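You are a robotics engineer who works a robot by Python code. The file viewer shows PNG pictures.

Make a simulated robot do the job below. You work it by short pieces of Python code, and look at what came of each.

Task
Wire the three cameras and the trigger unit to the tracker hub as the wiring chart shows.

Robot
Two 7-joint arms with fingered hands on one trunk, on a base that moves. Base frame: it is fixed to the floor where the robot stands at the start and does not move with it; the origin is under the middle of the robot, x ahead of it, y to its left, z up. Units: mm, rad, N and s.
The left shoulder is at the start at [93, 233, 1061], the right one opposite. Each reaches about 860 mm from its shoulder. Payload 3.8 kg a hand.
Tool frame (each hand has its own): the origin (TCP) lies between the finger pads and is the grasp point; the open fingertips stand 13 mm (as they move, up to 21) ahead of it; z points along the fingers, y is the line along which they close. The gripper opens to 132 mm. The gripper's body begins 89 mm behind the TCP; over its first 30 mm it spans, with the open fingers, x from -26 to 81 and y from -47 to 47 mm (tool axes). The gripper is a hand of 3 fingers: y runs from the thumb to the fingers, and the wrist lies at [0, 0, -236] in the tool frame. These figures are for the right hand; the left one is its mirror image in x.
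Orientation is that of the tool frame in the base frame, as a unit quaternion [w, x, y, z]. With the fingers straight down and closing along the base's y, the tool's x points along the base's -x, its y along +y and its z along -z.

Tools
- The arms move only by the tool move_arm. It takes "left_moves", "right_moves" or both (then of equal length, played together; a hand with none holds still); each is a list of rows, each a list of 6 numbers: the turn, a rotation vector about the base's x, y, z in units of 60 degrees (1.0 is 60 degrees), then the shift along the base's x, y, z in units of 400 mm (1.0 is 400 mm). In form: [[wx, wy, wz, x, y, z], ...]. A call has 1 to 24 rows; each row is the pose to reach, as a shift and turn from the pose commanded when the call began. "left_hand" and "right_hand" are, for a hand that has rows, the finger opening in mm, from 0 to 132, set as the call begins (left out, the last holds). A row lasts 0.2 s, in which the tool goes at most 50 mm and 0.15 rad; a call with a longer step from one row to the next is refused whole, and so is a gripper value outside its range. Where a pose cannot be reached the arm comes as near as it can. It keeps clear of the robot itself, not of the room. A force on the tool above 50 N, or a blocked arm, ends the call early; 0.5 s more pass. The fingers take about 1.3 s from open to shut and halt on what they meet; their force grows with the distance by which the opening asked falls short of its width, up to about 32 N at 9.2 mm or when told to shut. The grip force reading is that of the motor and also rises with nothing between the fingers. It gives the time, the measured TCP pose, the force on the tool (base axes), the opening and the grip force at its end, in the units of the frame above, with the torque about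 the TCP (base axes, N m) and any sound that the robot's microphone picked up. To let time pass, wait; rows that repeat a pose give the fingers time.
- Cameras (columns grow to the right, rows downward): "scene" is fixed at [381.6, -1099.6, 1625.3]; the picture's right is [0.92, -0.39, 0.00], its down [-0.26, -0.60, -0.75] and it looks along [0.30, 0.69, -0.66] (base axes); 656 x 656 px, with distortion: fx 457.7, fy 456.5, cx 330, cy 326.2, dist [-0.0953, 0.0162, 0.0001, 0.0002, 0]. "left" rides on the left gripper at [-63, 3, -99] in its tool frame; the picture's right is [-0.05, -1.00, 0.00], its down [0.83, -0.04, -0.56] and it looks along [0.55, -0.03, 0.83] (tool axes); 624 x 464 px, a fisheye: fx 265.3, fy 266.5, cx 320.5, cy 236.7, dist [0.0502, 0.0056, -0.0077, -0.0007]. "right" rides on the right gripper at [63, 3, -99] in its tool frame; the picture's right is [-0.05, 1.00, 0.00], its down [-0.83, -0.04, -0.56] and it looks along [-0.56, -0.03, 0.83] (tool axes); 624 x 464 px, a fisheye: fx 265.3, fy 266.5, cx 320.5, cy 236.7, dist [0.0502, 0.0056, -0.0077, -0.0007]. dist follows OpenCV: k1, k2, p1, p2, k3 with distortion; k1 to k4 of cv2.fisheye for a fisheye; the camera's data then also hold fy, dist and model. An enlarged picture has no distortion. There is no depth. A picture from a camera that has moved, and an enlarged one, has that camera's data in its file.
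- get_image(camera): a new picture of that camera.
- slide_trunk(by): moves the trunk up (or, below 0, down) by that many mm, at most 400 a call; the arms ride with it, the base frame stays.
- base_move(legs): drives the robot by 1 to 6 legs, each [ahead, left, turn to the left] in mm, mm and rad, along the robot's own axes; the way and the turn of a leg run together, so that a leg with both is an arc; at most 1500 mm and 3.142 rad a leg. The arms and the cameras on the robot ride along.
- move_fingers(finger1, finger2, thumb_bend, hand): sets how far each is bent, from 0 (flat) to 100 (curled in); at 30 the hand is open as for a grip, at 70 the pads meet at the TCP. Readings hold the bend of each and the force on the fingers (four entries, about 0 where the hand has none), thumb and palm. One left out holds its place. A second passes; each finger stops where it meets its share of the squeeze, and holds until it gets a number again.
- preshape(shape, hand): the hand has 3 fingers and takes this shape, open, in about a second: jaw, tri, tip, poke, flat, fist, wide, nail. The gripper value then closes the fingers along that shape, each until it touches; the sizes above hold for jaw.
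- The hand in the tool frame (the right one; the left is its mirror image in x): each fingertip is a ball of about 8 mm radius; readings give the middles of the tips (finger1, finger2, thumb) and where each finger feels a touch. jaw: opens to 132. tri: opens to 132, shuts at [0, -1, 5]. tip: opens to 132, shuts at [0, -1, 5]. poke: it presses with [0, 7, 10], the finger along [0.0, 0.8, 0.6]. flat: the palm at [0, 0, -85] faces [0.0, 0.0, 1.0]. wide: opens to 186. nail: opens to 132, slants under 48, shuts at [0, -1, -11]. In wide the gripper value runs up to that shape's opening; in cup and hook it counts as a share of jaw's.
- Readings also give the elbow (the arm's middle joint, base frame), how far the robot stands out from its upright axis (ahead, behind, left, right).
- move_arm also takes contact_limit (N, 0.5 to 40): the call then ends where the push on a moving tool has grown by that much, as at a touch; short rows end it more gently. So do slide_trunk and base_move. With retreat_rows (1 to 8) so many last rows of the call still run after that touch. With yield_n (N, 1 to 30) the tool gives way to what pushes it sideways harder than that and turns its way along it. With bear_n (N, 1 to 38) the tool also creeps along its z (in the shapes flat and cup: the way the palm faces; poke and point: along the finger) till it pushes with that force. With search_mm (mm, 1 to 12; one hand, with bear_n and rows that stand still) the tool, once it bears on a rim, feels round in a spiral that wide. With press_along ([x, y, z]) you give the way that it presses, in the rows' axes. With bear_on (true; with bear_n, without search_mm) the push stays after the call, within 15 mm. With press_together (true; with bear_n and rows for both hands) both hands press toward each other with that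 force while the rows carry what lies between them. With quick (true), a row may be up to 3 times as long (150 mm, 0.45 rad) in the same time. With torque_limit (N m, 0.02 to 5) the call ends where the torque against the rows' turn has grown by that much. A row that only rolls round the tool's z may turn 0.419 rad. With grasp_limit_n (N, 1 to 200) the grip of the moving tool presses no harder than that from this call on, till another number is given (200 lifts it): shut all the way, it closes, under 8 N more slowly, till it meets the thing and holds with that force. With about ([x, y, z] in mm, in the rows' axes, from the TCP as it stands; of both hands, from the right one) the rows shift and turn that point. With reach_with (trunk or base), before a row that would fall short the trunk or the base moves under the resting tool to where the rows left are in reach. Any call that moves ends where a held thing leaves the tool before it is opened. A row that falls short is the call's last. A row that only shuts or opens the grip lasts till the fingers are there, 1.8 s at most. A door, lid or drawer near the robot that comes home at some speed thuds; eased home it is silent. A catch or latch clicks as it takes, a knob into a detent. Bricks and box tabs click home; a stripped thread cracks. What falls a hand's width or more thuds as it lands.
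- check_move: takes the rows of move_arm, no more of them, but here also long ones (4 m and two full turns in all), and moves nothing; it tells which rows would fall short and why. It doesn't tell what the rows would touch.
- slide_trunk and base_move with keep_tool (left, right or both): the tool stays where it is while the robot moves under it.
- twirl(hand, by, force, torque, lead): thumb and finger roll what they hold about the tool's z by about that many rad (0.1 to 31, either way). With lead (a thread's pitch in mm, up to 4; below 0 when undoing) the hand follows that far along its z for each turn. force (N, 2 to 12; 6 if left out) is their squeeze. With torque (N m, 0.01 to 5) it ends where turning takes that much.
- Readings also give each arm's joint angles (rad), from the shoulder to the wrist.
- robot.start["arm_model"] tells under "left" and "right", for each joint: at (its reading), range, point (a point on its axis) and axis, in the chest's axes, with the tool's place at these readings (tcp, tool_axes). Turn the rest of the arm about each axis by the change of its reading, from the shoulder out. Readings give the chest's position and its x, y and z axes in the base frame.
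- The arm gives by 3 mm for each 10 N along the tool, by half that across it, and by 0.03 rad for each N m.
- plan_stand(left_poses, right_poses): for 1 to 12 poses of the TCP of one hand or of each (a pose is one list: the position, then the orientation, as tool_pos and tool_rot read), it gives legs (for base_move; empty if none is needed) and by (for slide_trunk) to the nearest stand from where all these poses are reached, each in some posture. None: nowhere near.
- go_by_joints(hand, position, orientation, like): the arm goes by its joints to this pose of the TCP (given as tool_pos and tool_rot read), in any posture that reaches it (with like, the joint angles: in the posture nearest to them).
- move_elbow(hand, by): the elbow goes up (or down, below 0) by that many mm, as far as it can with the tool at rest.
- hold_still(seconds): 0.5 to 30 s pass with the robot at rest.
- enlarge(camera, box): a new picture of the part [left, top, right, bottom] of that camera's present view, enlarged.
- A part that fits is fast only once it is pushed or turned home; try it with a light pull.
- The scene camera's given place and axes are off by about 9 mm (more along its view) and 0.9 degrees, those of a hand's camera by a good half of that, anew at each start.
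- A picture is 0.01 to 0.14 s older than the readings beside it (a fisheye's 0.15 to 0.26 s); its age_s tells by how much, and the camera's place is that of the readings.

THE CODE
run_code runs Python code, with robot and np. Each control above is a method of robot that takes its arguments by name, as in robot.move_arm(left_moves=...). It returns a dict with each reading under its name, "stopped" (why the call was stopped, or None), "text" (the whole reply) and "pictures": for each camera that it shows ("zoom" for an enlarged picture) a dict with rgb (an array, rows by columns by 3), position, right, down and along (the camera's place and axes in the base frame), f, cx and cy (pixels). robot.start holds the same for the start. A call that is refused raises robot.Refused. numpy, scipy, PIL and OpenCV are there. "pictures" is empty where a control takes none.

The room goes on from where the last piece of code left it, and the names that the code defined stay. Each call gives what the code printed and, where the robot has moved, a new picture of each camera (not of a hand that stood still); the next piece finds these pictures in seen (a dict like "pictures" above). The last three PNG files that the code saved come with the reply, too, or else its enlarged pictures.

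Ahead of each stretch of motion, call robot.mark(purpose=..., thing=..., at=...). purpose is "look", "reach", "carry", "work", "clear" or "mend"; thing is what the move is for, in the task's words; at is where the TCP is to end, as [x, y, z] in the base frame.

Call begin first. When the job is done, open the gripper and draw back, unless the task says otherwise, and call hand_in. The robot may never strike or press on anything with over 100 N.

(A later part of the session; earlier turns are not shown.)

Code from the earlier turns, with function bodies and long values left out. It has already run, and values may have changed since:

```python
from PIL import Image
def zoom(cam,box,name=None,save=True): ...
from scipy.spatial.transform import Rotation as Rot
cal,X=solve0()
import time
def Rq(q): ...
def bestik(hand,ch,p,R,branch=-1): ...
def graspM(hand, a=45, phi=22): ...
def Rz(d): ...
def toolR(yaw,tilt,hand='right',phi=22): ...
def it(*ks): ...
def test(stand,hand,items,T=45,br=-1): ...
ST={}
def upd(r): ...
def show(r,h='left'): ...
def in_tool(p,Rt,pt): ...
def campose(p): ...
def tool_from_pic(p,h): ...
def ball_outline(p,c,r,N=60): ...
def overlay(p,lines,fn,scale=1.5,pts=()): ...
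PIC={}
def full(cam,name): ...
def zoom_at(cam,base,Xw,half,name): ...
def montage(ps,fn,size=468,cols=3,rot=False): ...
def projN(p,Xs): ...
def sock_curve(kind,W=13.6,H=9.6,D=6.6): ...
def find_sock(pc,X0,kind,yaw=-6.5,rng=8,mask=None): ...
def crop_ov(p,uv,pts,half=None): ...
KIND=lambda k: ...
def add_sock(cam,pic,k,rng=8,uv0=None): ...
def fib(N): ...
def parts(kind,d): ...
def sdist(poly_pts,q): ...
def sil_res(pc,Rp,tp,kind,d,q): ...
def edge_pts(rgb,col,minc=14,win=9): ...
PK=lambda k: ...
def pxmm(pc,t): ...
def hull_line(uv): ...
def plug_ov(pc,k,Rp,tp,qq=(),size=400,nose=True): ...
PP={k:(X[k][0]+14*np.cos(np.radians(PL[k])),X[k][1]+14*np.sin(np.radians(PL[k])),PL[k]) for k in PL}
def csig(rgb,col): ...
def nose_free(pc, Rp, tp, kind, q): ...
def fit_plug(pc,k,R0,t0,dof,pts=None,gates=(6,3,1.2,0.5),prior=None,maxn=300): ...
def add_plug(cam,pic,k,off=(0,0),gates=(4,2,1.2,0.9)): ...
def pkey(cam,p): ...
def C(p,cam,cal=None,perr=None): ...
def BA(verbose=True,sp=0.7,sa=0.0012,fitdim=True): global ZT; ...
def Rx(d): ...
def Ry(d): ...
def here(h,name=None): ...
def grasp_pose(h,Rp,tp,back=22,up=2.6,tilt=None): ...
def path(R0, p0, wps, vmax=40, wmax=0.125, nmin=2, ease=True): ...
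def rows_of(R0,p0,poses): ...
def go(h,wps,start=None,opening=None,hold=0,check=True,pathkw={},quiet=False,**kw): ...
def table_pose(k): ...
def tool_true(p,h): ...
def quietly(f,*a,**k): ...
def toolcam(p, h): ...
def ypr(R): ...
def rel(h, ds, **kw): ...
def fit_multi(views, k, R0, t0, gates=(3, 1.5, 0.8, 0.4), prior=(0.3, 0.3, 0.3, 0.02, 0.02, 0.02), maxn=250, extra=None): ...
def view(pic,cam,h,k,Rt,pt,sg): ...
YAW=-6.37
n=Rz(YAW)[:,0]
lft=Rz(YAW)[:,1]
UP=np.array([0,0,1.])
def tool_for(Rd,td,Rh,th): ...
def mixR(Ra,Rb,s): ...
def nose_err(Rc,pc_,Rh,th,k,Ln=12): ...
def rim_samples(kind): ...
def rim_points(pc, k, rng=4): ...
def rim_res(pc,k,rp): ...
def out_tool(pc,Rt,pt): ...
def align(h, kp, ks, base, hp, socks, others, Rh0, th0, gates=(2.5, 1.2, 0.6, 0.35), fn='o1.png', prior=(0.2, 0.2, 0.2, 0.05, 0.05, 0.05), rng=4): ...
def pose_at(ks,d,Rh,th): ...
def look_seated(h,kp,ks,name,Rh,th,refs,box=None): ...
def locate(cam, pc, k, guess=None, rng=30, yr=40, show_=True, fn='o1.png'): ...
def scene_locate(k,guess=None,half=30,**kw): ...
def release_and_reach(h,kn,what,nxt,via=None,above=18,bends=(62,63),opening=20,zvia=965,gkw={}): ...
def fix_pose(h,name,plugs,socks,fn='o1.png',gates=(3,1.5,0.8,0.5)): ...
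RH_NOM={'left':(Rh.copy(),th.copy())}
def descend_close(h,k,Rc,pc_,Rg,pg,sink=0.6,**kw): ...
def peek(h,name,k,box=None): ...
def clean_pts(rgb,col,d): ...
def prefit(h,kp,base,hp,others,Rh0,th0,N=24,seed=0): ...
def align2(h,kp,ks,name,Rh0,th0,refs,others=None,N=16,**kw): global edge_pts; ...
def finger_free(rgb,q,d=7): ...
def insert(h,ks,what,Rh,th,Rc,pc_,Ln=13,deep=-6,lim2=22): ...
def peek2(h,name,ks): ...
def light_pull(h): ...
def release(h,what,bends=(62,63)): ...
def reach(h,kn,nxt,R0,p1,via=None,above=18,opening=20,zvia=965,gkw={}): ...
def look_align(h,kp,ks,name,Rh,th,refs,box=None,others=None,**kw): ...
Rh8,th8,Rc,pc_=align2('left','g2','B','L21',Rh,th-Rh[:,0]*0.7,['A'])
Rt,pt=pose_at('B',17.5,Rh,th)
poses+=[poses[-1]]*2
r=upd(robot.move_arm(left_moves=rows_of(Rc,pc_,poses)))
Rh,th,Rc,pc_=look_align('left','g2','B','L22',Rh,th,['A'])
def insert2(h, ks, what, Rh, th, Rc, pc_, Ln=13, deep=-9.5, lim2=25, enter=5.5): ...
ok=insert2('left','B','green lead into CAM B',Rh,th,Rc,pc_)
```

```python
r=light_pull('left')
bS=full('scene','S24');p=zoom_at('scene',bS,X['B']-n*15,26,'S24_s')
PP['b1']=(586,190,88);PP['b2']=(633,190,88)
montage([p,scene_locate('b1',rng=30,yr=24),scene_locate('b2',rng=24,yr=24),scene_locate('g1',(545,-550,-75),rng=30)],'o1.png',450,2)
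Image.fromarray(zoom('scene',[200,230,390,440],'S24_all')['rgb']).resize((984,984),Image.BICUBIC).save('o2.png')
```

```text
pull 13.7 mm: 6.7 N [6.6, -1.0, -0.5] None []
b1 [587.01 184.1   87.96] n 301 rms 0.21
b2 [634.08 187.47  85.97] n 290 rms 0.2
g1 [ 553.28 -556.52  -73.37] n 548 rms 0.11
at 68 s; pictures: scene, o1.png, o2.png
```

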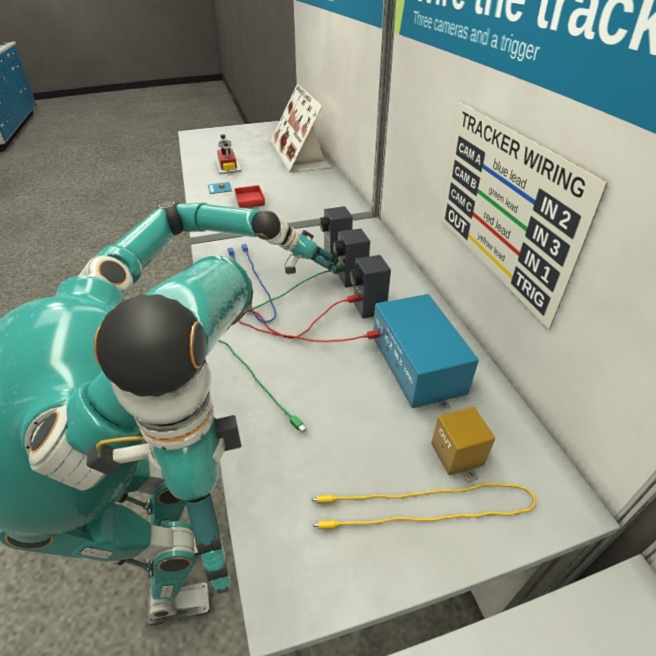

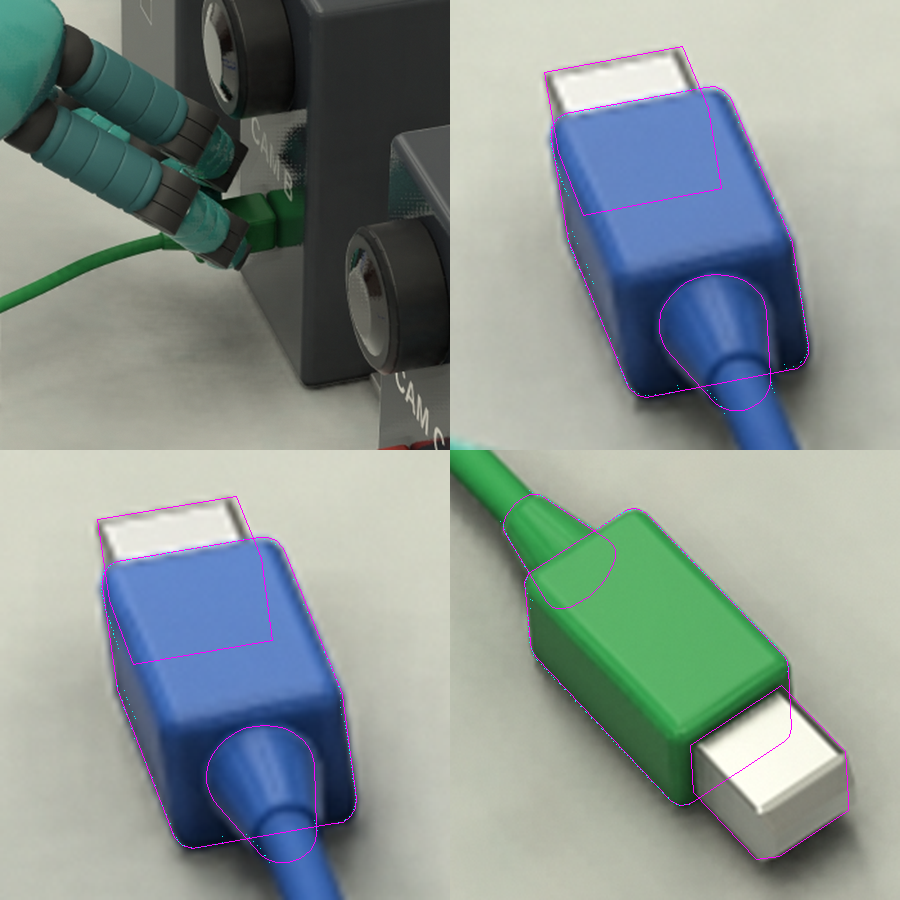

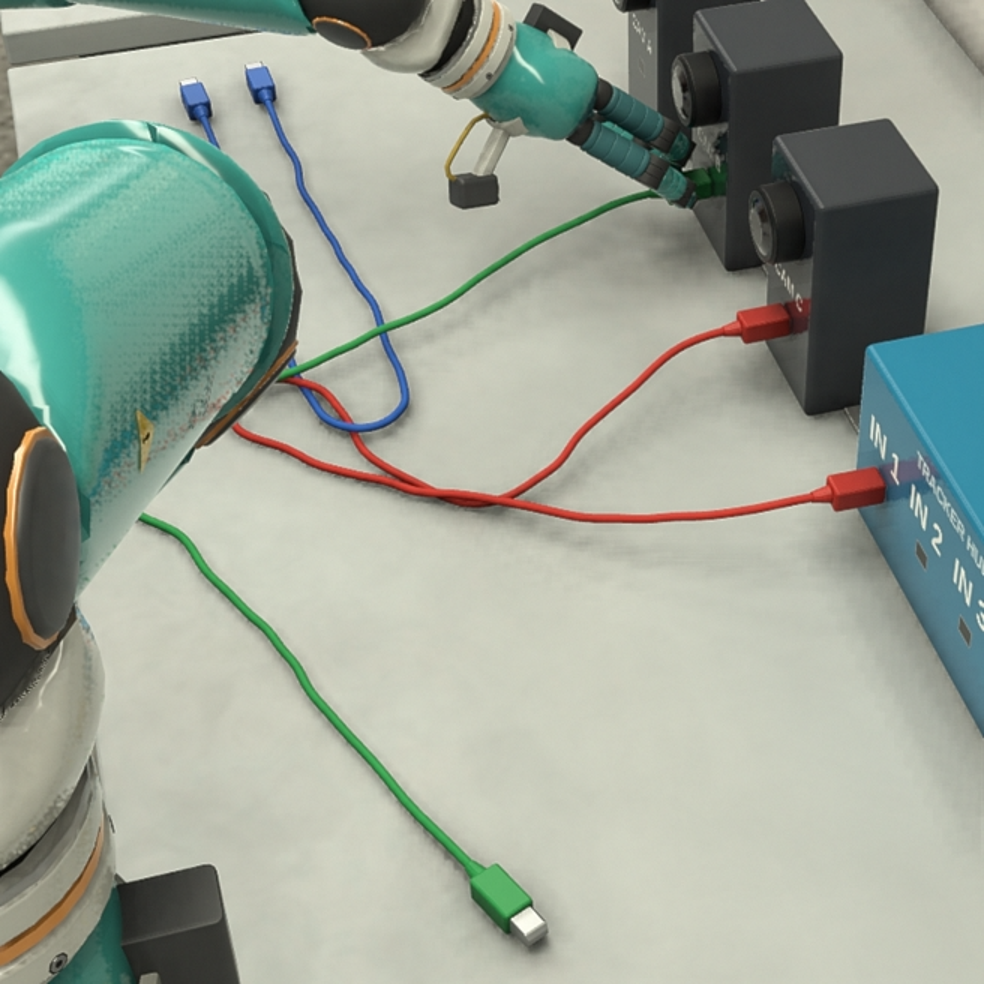

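```python
def light_pull(h):
    F=-np.dot(ST[h+'_ft_force'],n);d=max(3,F/1.85+1.5)
    r=rel(h,[-n*d*0.5,-n*d,-n*d,-n*d]);print('pull %.1f mm: %.1f N'%(d,np.dot(r[h+'_ft_force'],n)),r[h+'_ft_force'],r['stopped'],[l for l in r['text'].split('\n') if 'heard' in l]);return r
RH_NOM['left']=(Rh.copy(),th.copy())
R0,p1=release('left','green lead in CAM B')
GK=dict(back=22.8,up=3.3)
r=reach('left','b2','blue lead, first plug',R0,p1,zvia=960,gkw=GK)
bS=full('scene','S25');p=zoom_at('scene',bS,X['B']-n*15,24,'S25_s');Image.fromarray(p['rgb']).save('o2.png')
```

```text
open [[-11.6, 22.4, 4.6], [11.4, -14.6, -4.8], [-0.4, -22.1, 3.4]] [0.3, 0.0, 0.2] [0.1, 0.1, 0.0, 0.0, 0.0, 0.0]
t 74.1 stopped None
  tool_pos [632.3, 164.2, 895.5];  tool_rot [-0.227, 0.544, 0.734, 0.338];  ft_force [0.5, -0.5, -0.1];  moment [0.01, 0.0, -0.01];  grip_width 19.9;  finger_force 0.0;  bend [64.0, 64.0, 64.0];  finger forces [0.0, 0.0, 0.0, 0.0, 0.0, 0.1];  fingertips [[-12.3, 18.8, 4.9], [11.2, 18.0, 4.6], [0.0, -19.1, 4.3]];  joint angles [1.206, 1.724, -0.728, 1.911, 0.986, -1.943, 0.88];  elbow [374.4, 149.4, 1084.1];
   ["left joints allow a turn about the tool's z of: [3.84, -2.094]", 'robot x, y, heading: [126.1, -363.5, -0.11]', 'chest position: [170.1, -369.4, 1047.2]']
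at 74 s; pictures: scene, left, o2.png
```

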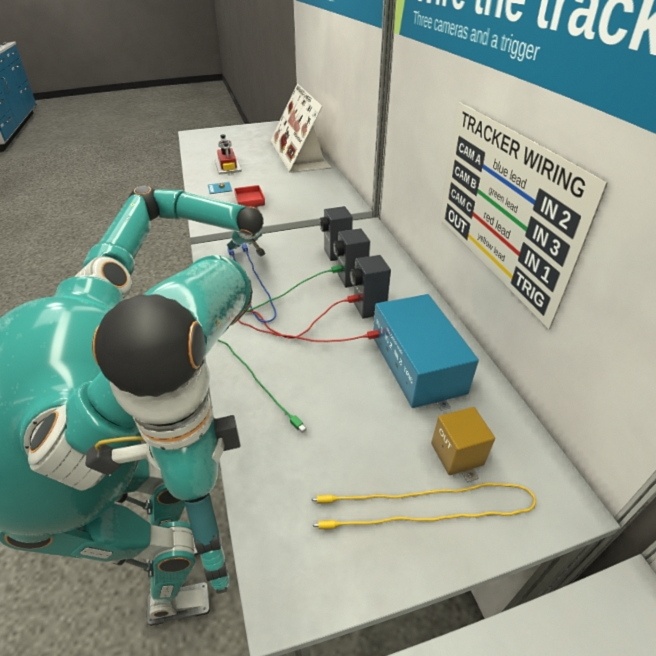

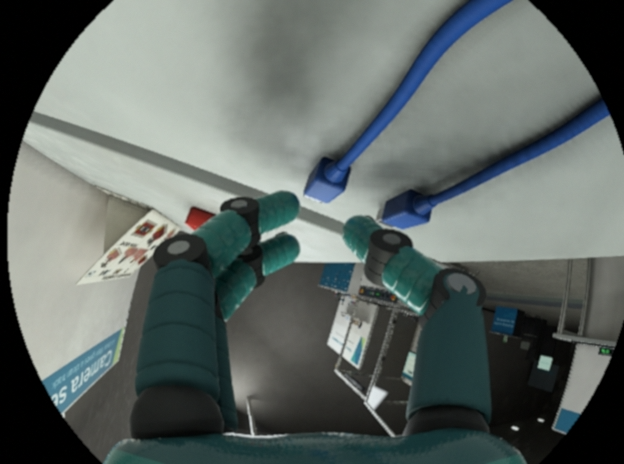

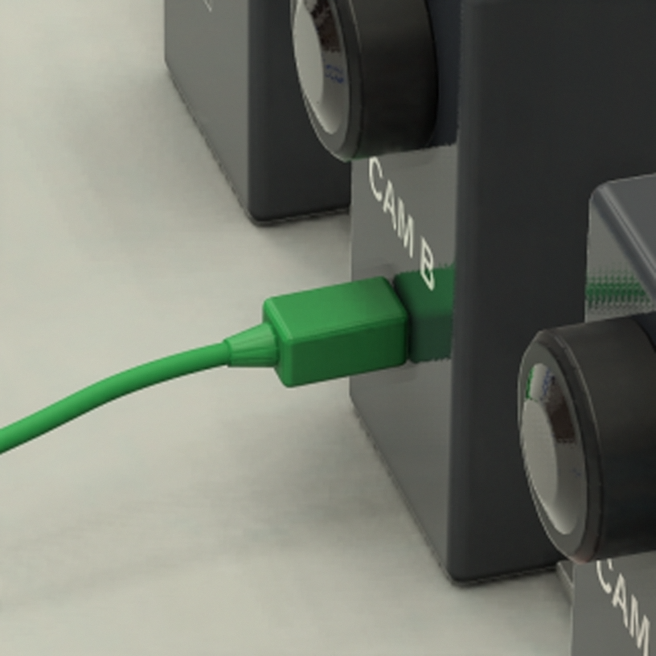

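```python
Rc,pc_,(Rp,tp)=fix_pose('left','L26',['b2','b1'],[],gates=(4,2.5,1.5,0.8,0.5))
Rg,pg=grasp_pose('left',Rp,tp,**GK);print(pg-pc_,np.degrees(Rot.from_matrix(Rg@Rc.T).as_rotvec()))
p=zoom('scene',[215,220,275,280],'S26');pc=C(p,'scene')
overlay(pc,[ball_outline(pc,pc_+Rc@np.array(c),8) for c in ST['left_fingertips']],'o3.png',1.2)
```

```text
pose err [-0.36  2.37  1.22] [-0.01  0.01 -0.01] sd [0.38 0.57 0.21] plug err [-0.03 -0.14  0.1   0.09 -0.27  0.05] [(165, 0.14), (162, 0.15)] []
[  1.54  -0.5  -18.86] [-0.15  0.15  0.3 ]
at 74 s; pictures: o1.png, o3.png
```

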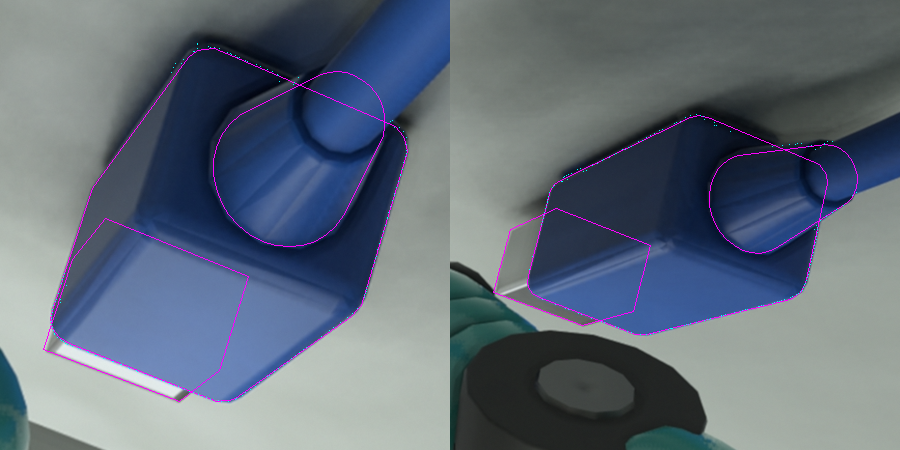

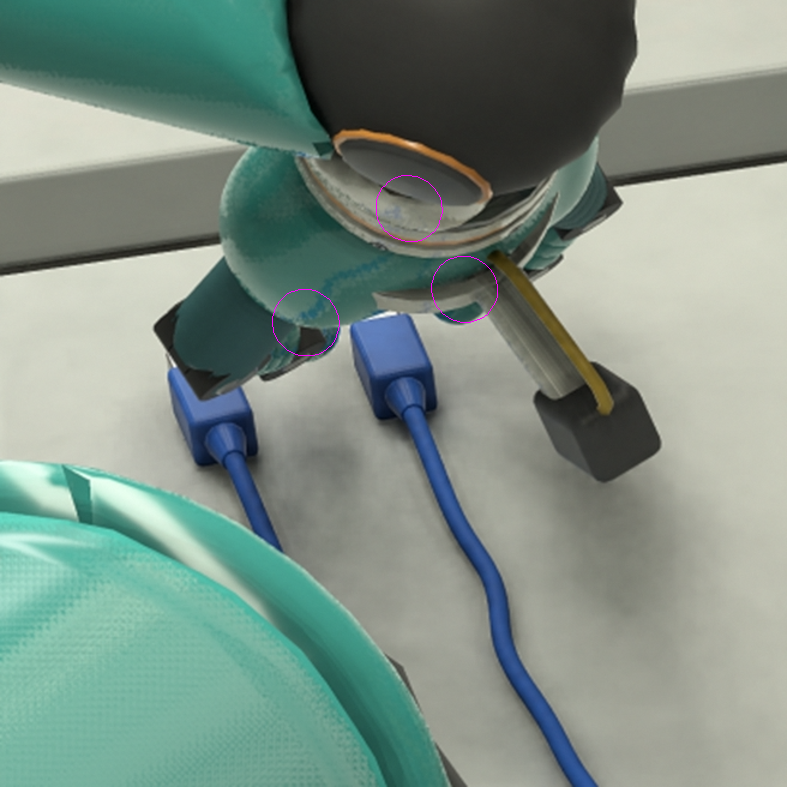

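```python
r=descend_close('left','b2',Rc,pc_,Rg,pg)
R1_,p1_=peek('left','L27','b2')
```

```text
down None [-0.1, 1.7, 3.0] [0.0, 0.1, 0.0, 0.0, 3.1, 0.0]
t 76.8 stopped None
  tool_pos [633.3, 165.1, 877.0];  tool_rot [-0.228, 0.54, 0.736, 0.338];  ft_force [-0.2, -0.9, 3.6];  moment [-0.01, -0.02, -0.03];  grip_width 7.9;  finger_force 32.6;  bend [66.0, 76.0, 68.0];  finger forces [23.0, 0.0, 0.0, 0.1, 26.1, 0.0];  fingertips [[-11.9, 15.3, 5.9], [12.0, -3.8, 0.5], [0.5, -9.6, 0.6]];  joint angles [1.182, 1.696, -0.742, 1.897, 0.962, -1.925, 0.906];  elbow [380.1, 152.9, 1075.1];
   ["left joints allow a turn about the tool's z of: [3.84, -2.094]", 'robot x, y, heading: [126.1, -363.5, -0.11]', 'chest position: [169.7, -369.6, 1047.3]']
at 77 s; pictures: scene, left, o1.png
```

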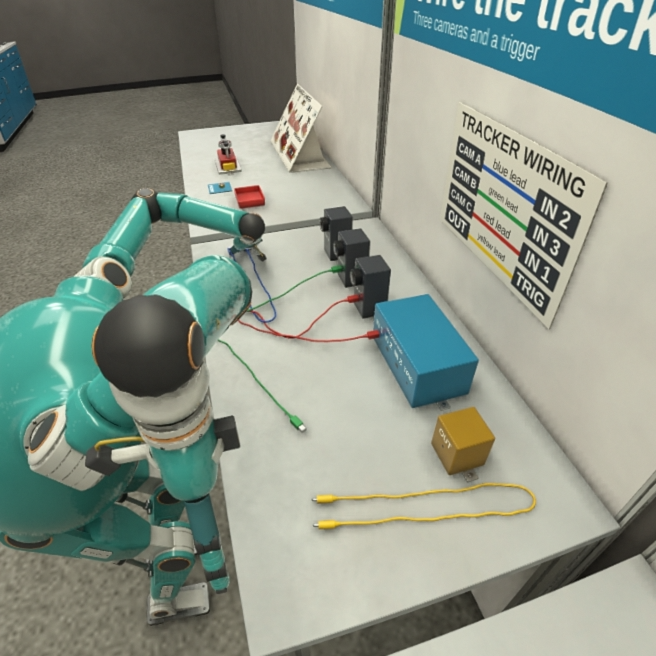

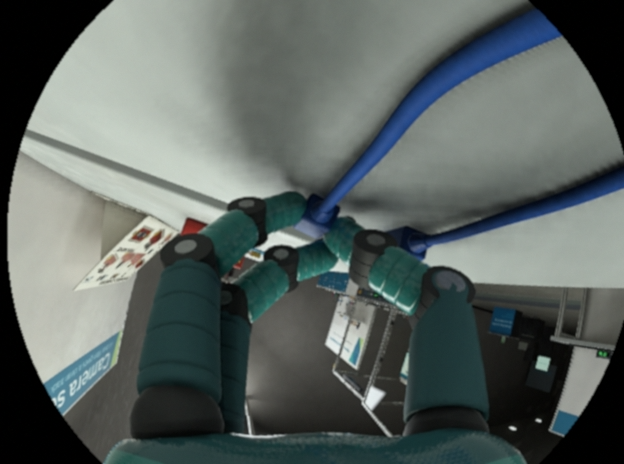

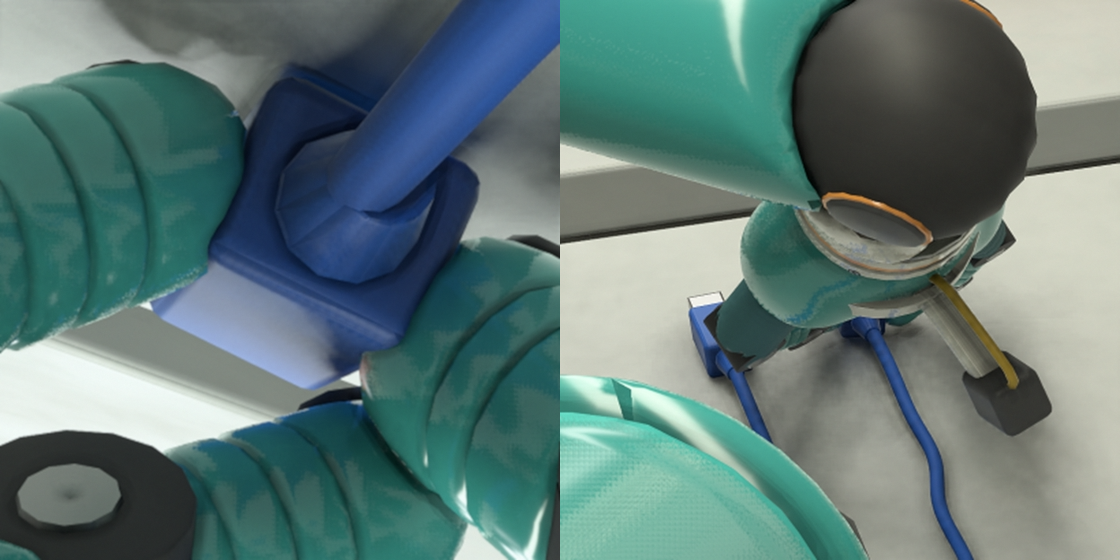

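```python
Rh,th=RH_NOM['left'];Rh=Rh@Rz(1.5)@Rx(2);th=th+Rh[:,0]*1.5
Rt,pt=pose_at('IN2',29,Rh,th);print(pt)
robot.mark(purpose='carry',thing='blue lead, plug for IN 2',at=[float(v) for v in pt])
wps=[(R1_,p1_+[0,0,18]),(mixR(R1_,Rt,0.12),p1_+[15,-25,62]),(mixR(R1_,Rt,0.6),np.array([700,-60,985])),(mixR(R1_,Rt,0.92),np.array([715,-300,980])),(Rt,pt-n*30+[0,16,24]),(Rt,pt)]
r=go('left',wps,start=(R1_,p1_),hold=2,pathkw=dict(vmax=36,wmax=0.12))
Rh,th,Rc,pc_=look_align('left','b2','IN2','L28',Rh,th,['TRIG']);print([Rh.T@(np.array(c)-th) for c in ST['left_fingertips']])
```

```text
[ 756.84 -446.36  916.76]
t 83.1 stopped None
  tool_pos [757.5, -442.2, 913.7];  tool_rot [0.135, 0.903, 0.128, 0.387];  ft_force [-0.1, 0.6, 0.5];  moment [-0.03, 0.02, -0.02];  grip_width 5.7;  finger_force 14.6;  bend [67.0, 75.0, 68.0];  finger forces [10.8, 0.0, 0.0, 0.0, 12.1, 0.1];  fingertips [[-11.8, 13.3, 4.8], [11.4, -2.6, 0.8], [-0.6, -11.7, 4.0]];  joint angles [1.843, 0.67, -1.045, 1.791, 0.646, -1.588, 0.211];  elbow [562.3, -113.2, 1009.7];
   ["left joints allow a turn about the tool's z of: [4.014, -4.014]", 'robot x, y, heading: [126.1, -363.5, -0.11]', 'chest position: [170.1, -369.4, 1047.1]']
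starts [(np.float64(54.9), [-3.8, -2.4, -0.8]), (np.float64(54.7), [-4.5, -3.6, -0.9]), (np.float64(54.7), [-4.5, -3.6, -0.9]), (np.float64(54.5), [-3.8, -2.2, -0.8])]
nose-socket [-15.41  -0.4    0.25] sd [0.31 0.49 0.21] ypr err [-4.23 -2.48 -0.66] | moved in hand [ 0.23 -0.09 -0.04] [-0.16 -0.5  -0.35] | pose err [-0.32 -0.4  -0.61]
  rms [(183, 0.04), (233, 0.05)] [('IN2', 23, 0.19), ('TRIG', 48, 0.16)] [-0.   -0.04 -0.03]
[array([-21.86, -14.16,   3.49]), array([-15.23,  10.45,  16.04]), array([-23.22,  13.21,   3.17])]
at 87 s; pictures: scene, left, o1.png
```

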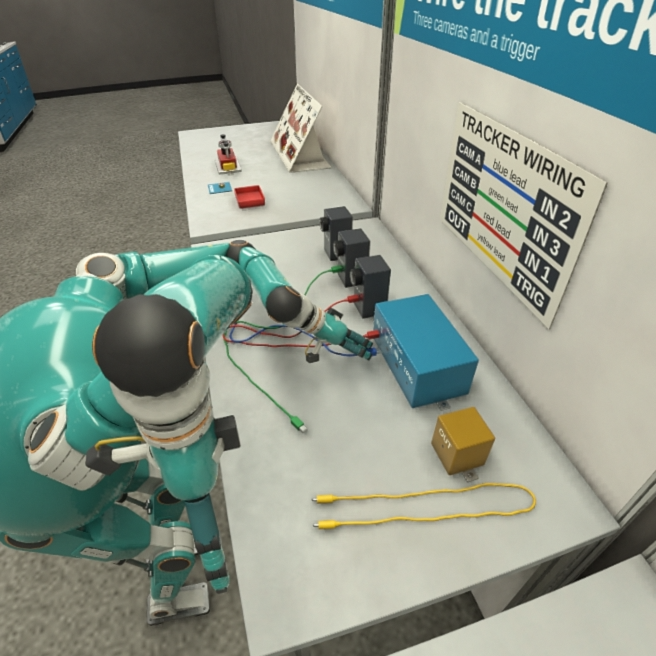

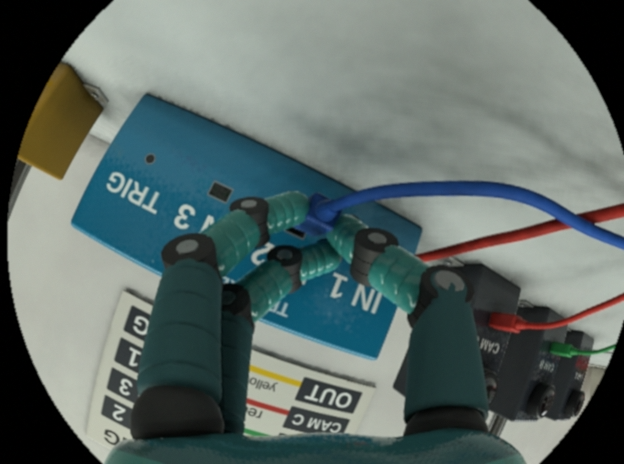

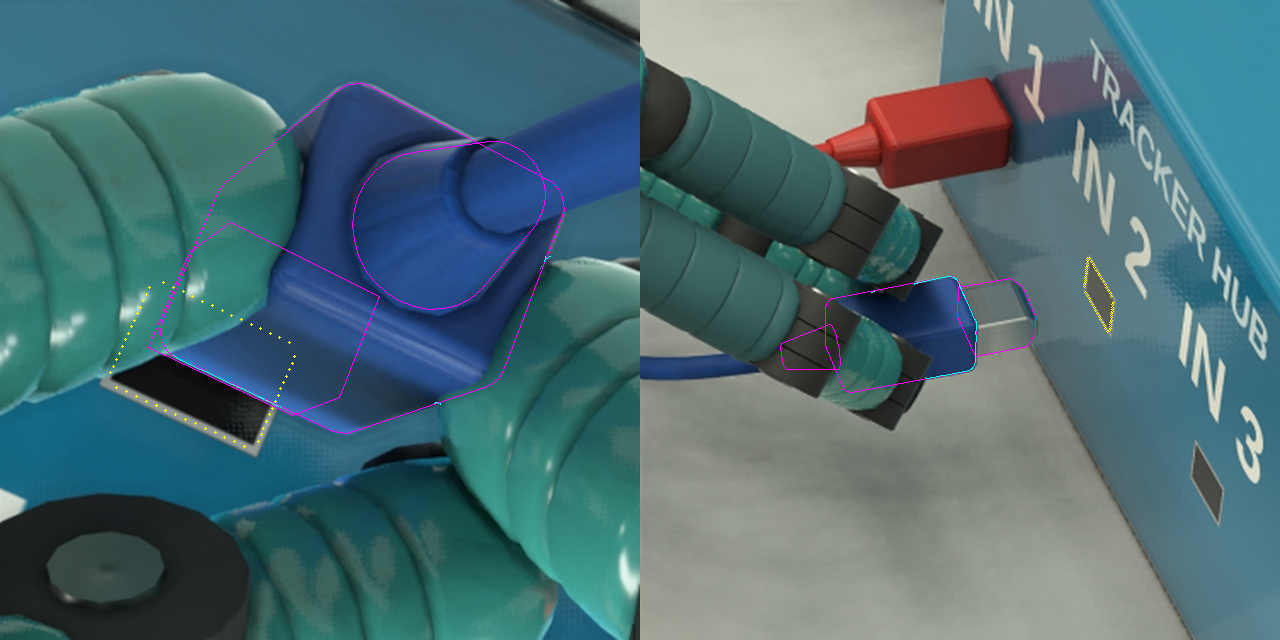

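```python
def csig(rgb,col):
    a=rgb.astype(float);R,G,B=a[...,0],a[...,1],a[...,2]
    return dict(r=R-np.maximum(G,B),g=G-np.maximum(R,B)-5,b=1.3*(B-1.3*np.maximum(G,R)),y=np.minimum(R,G)-B,t=np.minimum(G,B)-R)[col]
Rh,th,Rc,pc_=look_align('left','b2','IN2','L29',Rh,th,['TRIG']);print([Rh.T@(np.array(c)-th) for c in ST['left_fingertips']])
Image.fromarray(zoom('scene',[200,230,390,440],'S29_all')['rgb']).resize((984,984),Image.BICUBIC).save('o2.png')
```

```text
starts [(np.float64(67.6), [-0.1, 0.2, 0.2]), (np.float64(67.4), [-0.2, 0.0, 0.1]), (np.float64(67.3), [-0.2, -0.0, 0.2]), (np.float64(66.8), [-0.3, 0.0, -0.3])]
nose-socket [-15.44  -0.09  -0.04] sd [0.3  0.33 0.13] ypr err [-3.76 -2.08 -0.15] | moved in hand [-0.39  0.07  0.09] [0.32 0.16 0.58] | pose err [-0.76 -0.36 -0.54]
  rms [(209, 0.08), (202, 0.12)] [('IN2', 24, 0.17), ('TRIG', 48, 0.16)] [-0.05  0.08  0.03]
[array([-22.38, -14.19,   3.75]), array([-15.62,  10.48,  16.12]), array([-23.5 ,  13.19,   3.17])]
at 87 s; pictures: o1.png, o2.png
```

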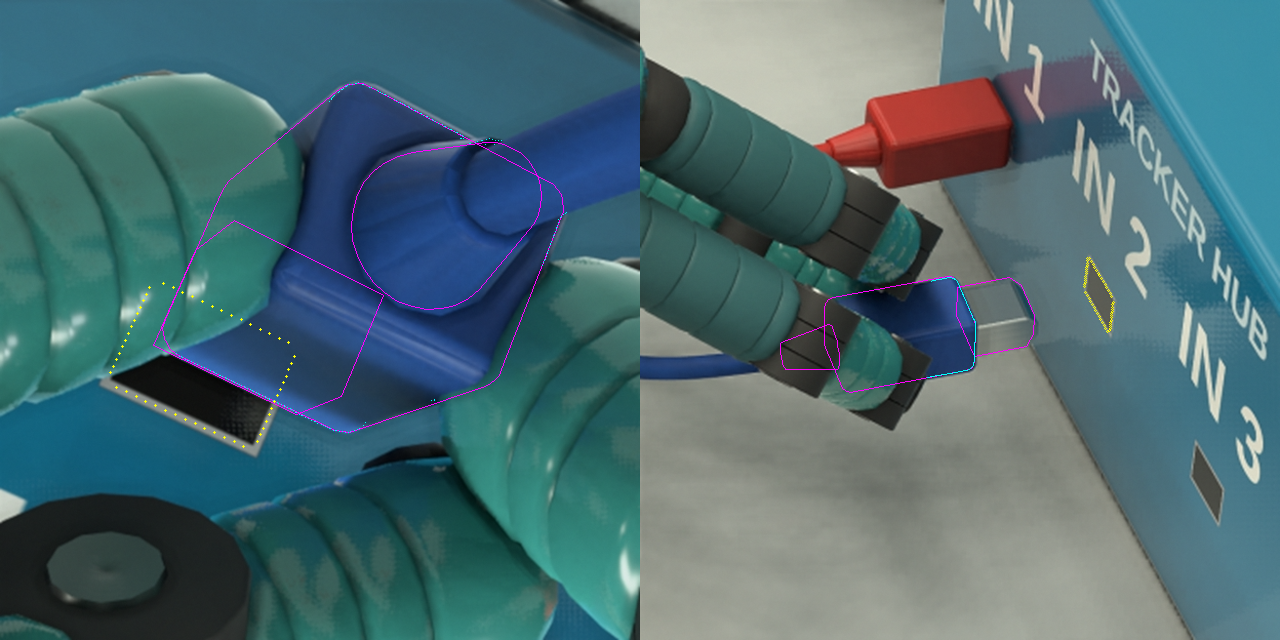

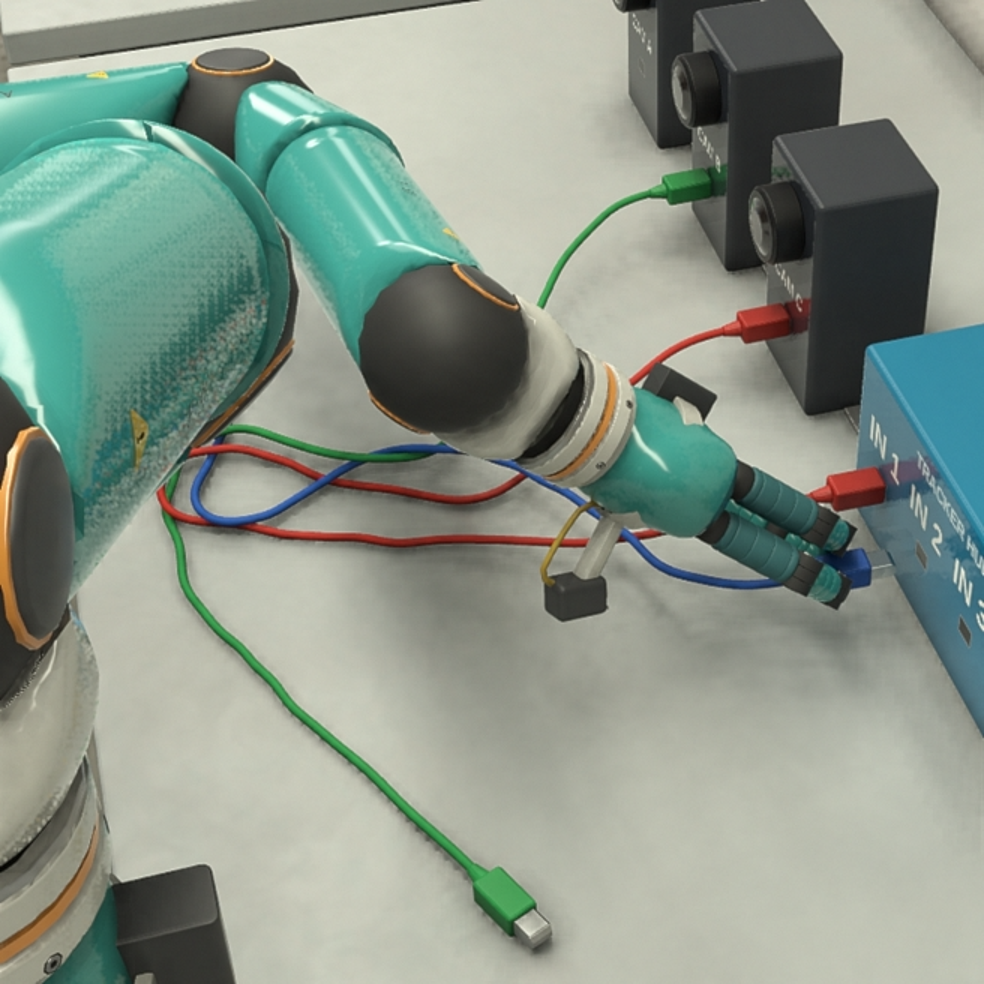

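```python
def close_in(h,ks,Rh,th,Rc,pc_,d=19.5):
    Rt,pt=pose_at(ks,d,Rh,th);poses=path(Rc,pc_,[(Rt,pt)],vmax=5,wmax=0.045,ease=False);poses+=[poses[-1]]*2
    r=upd(robot.move_arm(**{h+'_moves':rows_of(Rc,pc_,poses)}));print(r['stopped'],r[h+'_ft_force'],r[h+'_finger forces']);return Rt,pt
Rt,pt=close_in('left','IN2',Rh,th,Rc,pc_)
Rh0_=Rh
Rh,th,Rc,pc_=look_align('left','b2','IN2','L30',Rh,th,['TRIG','IN3']);print(ypr(Rh0_.T@Rh),Rz(YAW).T@(pc_-pt))
```

```text
None [-0.3, 0.5, 0.4] [10.7, 0.0, 0.0, 0.1, 12.4, 0.1]
starts [(np.float64(65.0), [-0.9, -0.8, -0.2]), (np.float64(64.8), [-0.9, -1.0, -0.3]), (np.float64(64.8), [-0.9, -0.9, -0.1]), (np.float64(64.6), [-0.7, -1.2, -0.5])]
nose-socket [-5.8  -1.54 -0.23] sd [0.31 0.32 0.13] ypr err [-0.44 -0.7  -0.14] | moved in hand [-0.64  0.02  0.15] [0.09 0.25 0.58] | pose err [-0.49 -1.14 -0.95]
  rms [(216, 0.09), (180, 0.12)] [('IN2', 20, 0.06), ('TRIG', 48, 0.31), ('IN3', 56, 0.21)] [-0.06  0.06  0.01]
[-0.32 -0.53 -0.1 ] [ 0.32 -1.39 -0.47]
at 93 s; pictures: scene, left, o1.png
```

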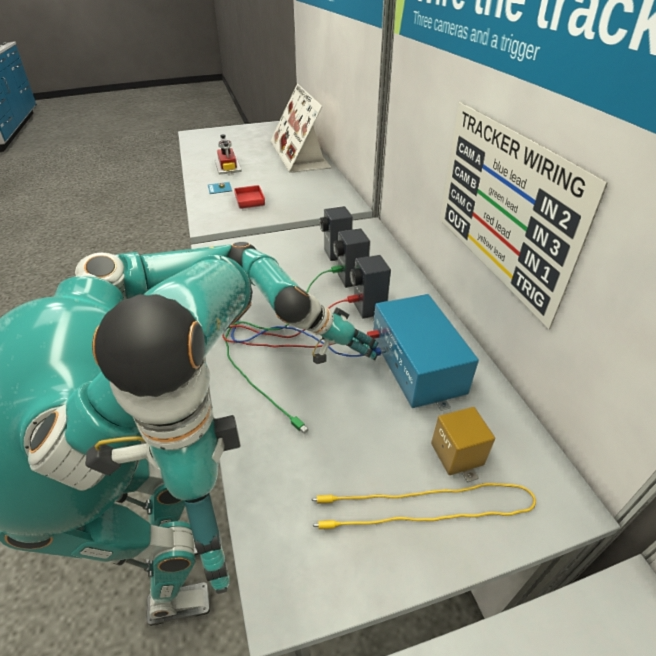

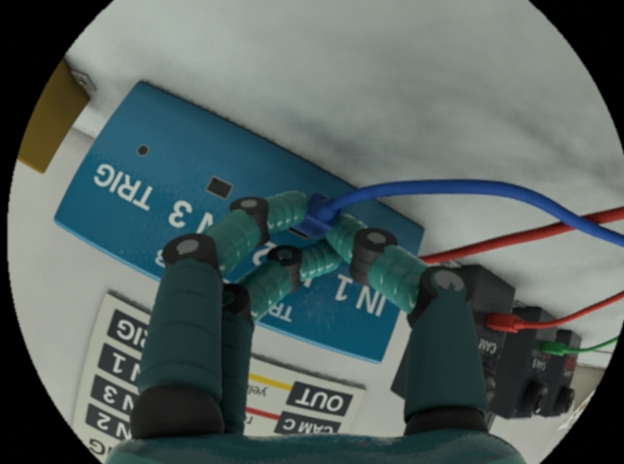

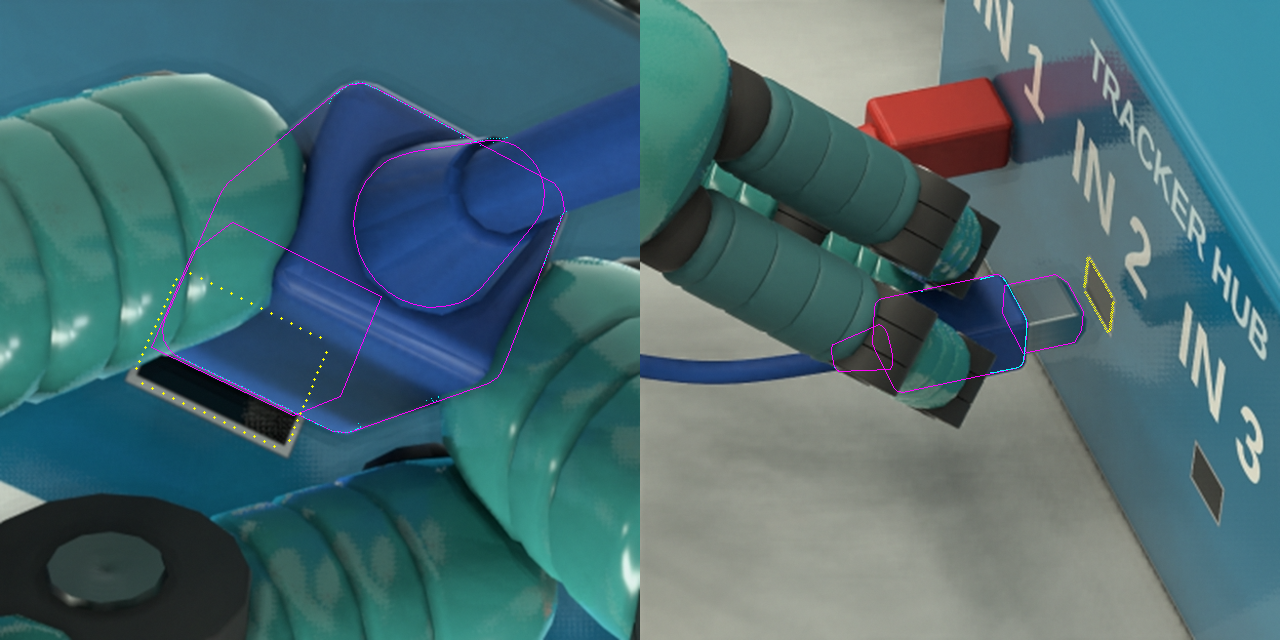

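```python
ok=insert2('left','IN2','blue lead into IN 2',Rh,th,Rc,pc_);print(ok)
if ok: r=light_pull('left')
peek2('left','L31','IN2')
```

```text
enter None [-3.4, 0.1, 0.0]
t 97.8 stopped None
  tool_pos [786.9, -450.3, 914.6];  tool_rot [0.115, 0.909, 0.16, 0.368];  ft_force [-19.2, 5.5, 0.2];  moment [0.01, 0.13, -0.04];  grip_width 6.1;  finger_force 32.2;  bend [67.0, 77.0, 68.0];  finger forces [23.3, 0.0, 0.0, 0.1, 34.4, 0.1];  fingertips [[-11.8, 13.3, 4.8], [11.9, -8.1, -1.4], [-0.1, -10.1, 1.7]];  joint angles [1.885, 0.599, -1.035, 1.588, 0.684, -1.573, 0.161];  elbow [565.6, -144.1, 1017.8];
   ["left joints allow a turn about the tool's z of: [3.491, -4.014]", 'robot x, y, heading: [126.0, -363.5, -0.11]', 'chest position: [168.8, -370.2, 1047.8]', 'heard: snap']
True
pull 12.1 mm: 2.3 N [2.5, 1.3, -1.7] None []
at 99 s; pictures: scene, left, o1.png
```

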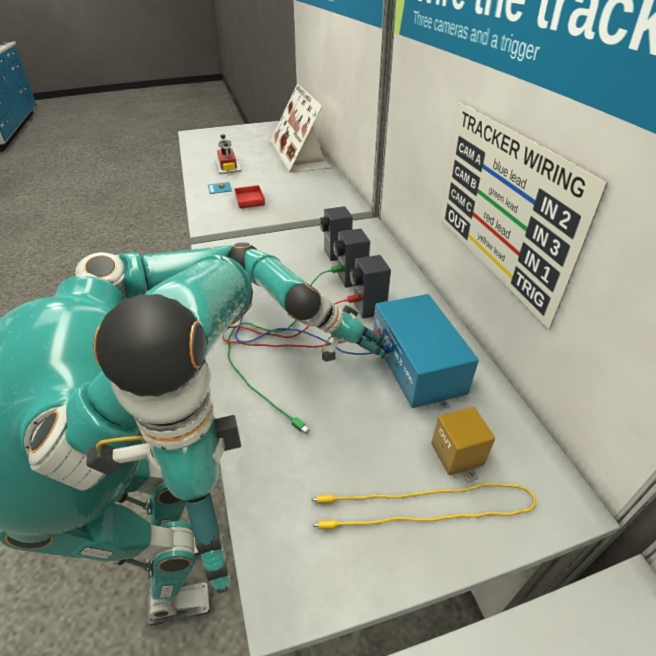

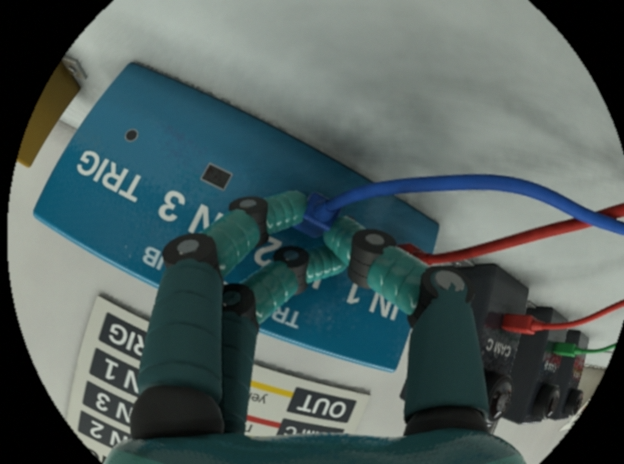

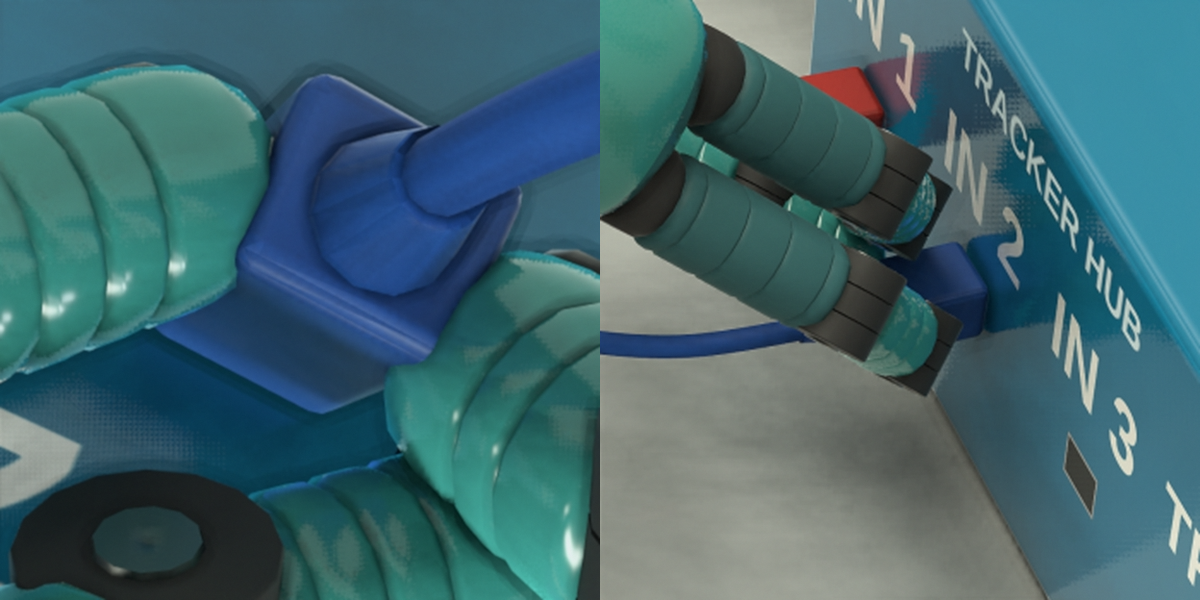

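```python
im1=scene_locate('g1',(556,-565,-66),rng=24);time.sleep(1);im2=scene_locate('g1',rng=6,yr=8)
montage([im1,im2],'o1.png',450)
Image.fromarray(zoom('scene',[200,290,350,440],'S31_all')['rgb']).save('o2.png')
```

```text
g1 [ 556.79 -561.23  -66.62] n 557 rms 0.1
g1 [ 556.83 -561.36  -66.62] n 557 rms 0.11
at 99 s; pictures: o1.png, o2.png
```

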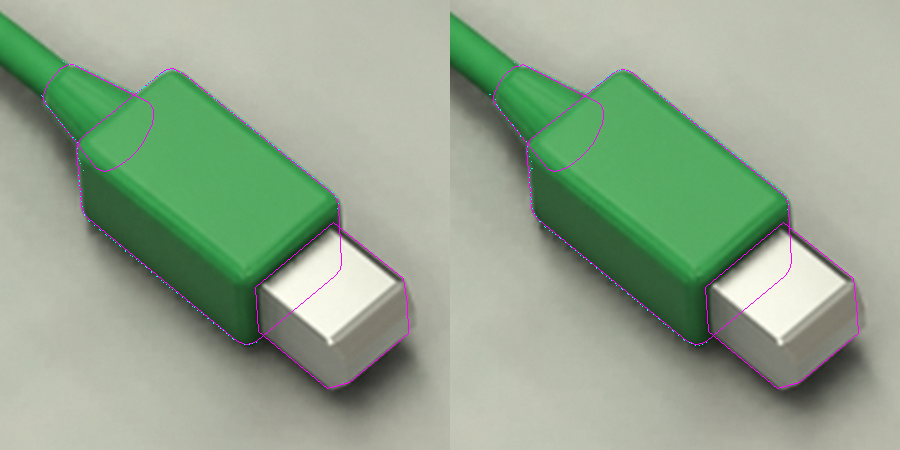

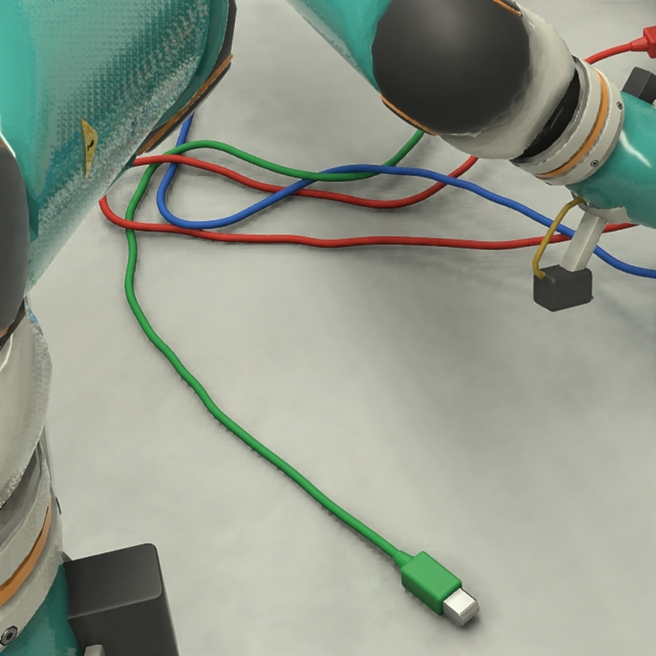

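```python
RH_NOM['left']=(Rh.copy(),th.copy())
R0,p1=release('left','blue lead in IN 2',bends=(62,64))
GK=dict(back=22.5,up=3.3)
r=reach('left','g1','green lead, second plug',R0,p1,zvia=950,gkw=GK)
im=scene_locate('g1',rng=6,yr=8)
Rc,pc_,(Rp,tp)=fix_pose('left','L32',['g1'],['IN3','TRIG'],fn='o2.png')
Rg,pg=grasp_pose('left',Rp,tp,**GK);print(pg-pc_,np.degrees(Rot.from_matrix(Rg@Rc.T).as_rotvec()))
bS=full('scene','S32');p=zoom_at('scene',bS,X['IN2']-n*15+lft*20,34,'S32_s');montage([im,p],'o1.png',600)
```

```text
open [[-12.0, 21.9, 4.8], [11.8, -12.6, -4.5], [-0.1, -21.0, 5.0]] [-0.5, 0.8, 0.0] [0.0, 0.0, 0.0, 0.0, 0.0, 0.0]
t 103.6 stopped None
  tool_pos [547.7, -539.5, 893.3];  tool_rot [0.273, 0.842, -0.354, 0.301];  ft_force [0.2, 0.3, -0.7];  moment [0.03, -0.05, 0.01];  grip_width 20.0;  finger_force 0.0;  bend [64.0, 64.0, 64.0];  finger forces [0.0, 0.0, 0.0, 0.0, 0.0, 0.0];  fingertips [[-12.8, 18.6, 5.3], [12.1, 17.5, 4.6], [-0.5, -19.2, 3.7]];  joint angles [1.763, 0.696, -1.059, 2.204, 0.867, -1.223, -0.36];  elbow [561.5, -99.8, 986.9];
   ["left joints allow a turn about the tool's z of: [4.363, -4.363]", 'robot x, y, heading: [126.1, -363.5, -0.11]', 'chest position: [171.5, -369.5, 1047.8]']
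g1 [ 556.97 -561.46  -66.09] n 353 rms 0.07
pose err [-1.04 -0.14  0.21] [-0.01  0.03  0.03] sd [0.57 0.39 0.2 ] plug err [ 0.24  0.25 -0.29] [(179, 0.12)] [('IN3', 56, 0.14)]
[  3.57   0.33 -15.8 ] [-0.12 -0.08  0.17]
at 104 s; pictures: scene, left, o2.png, o1.png
```

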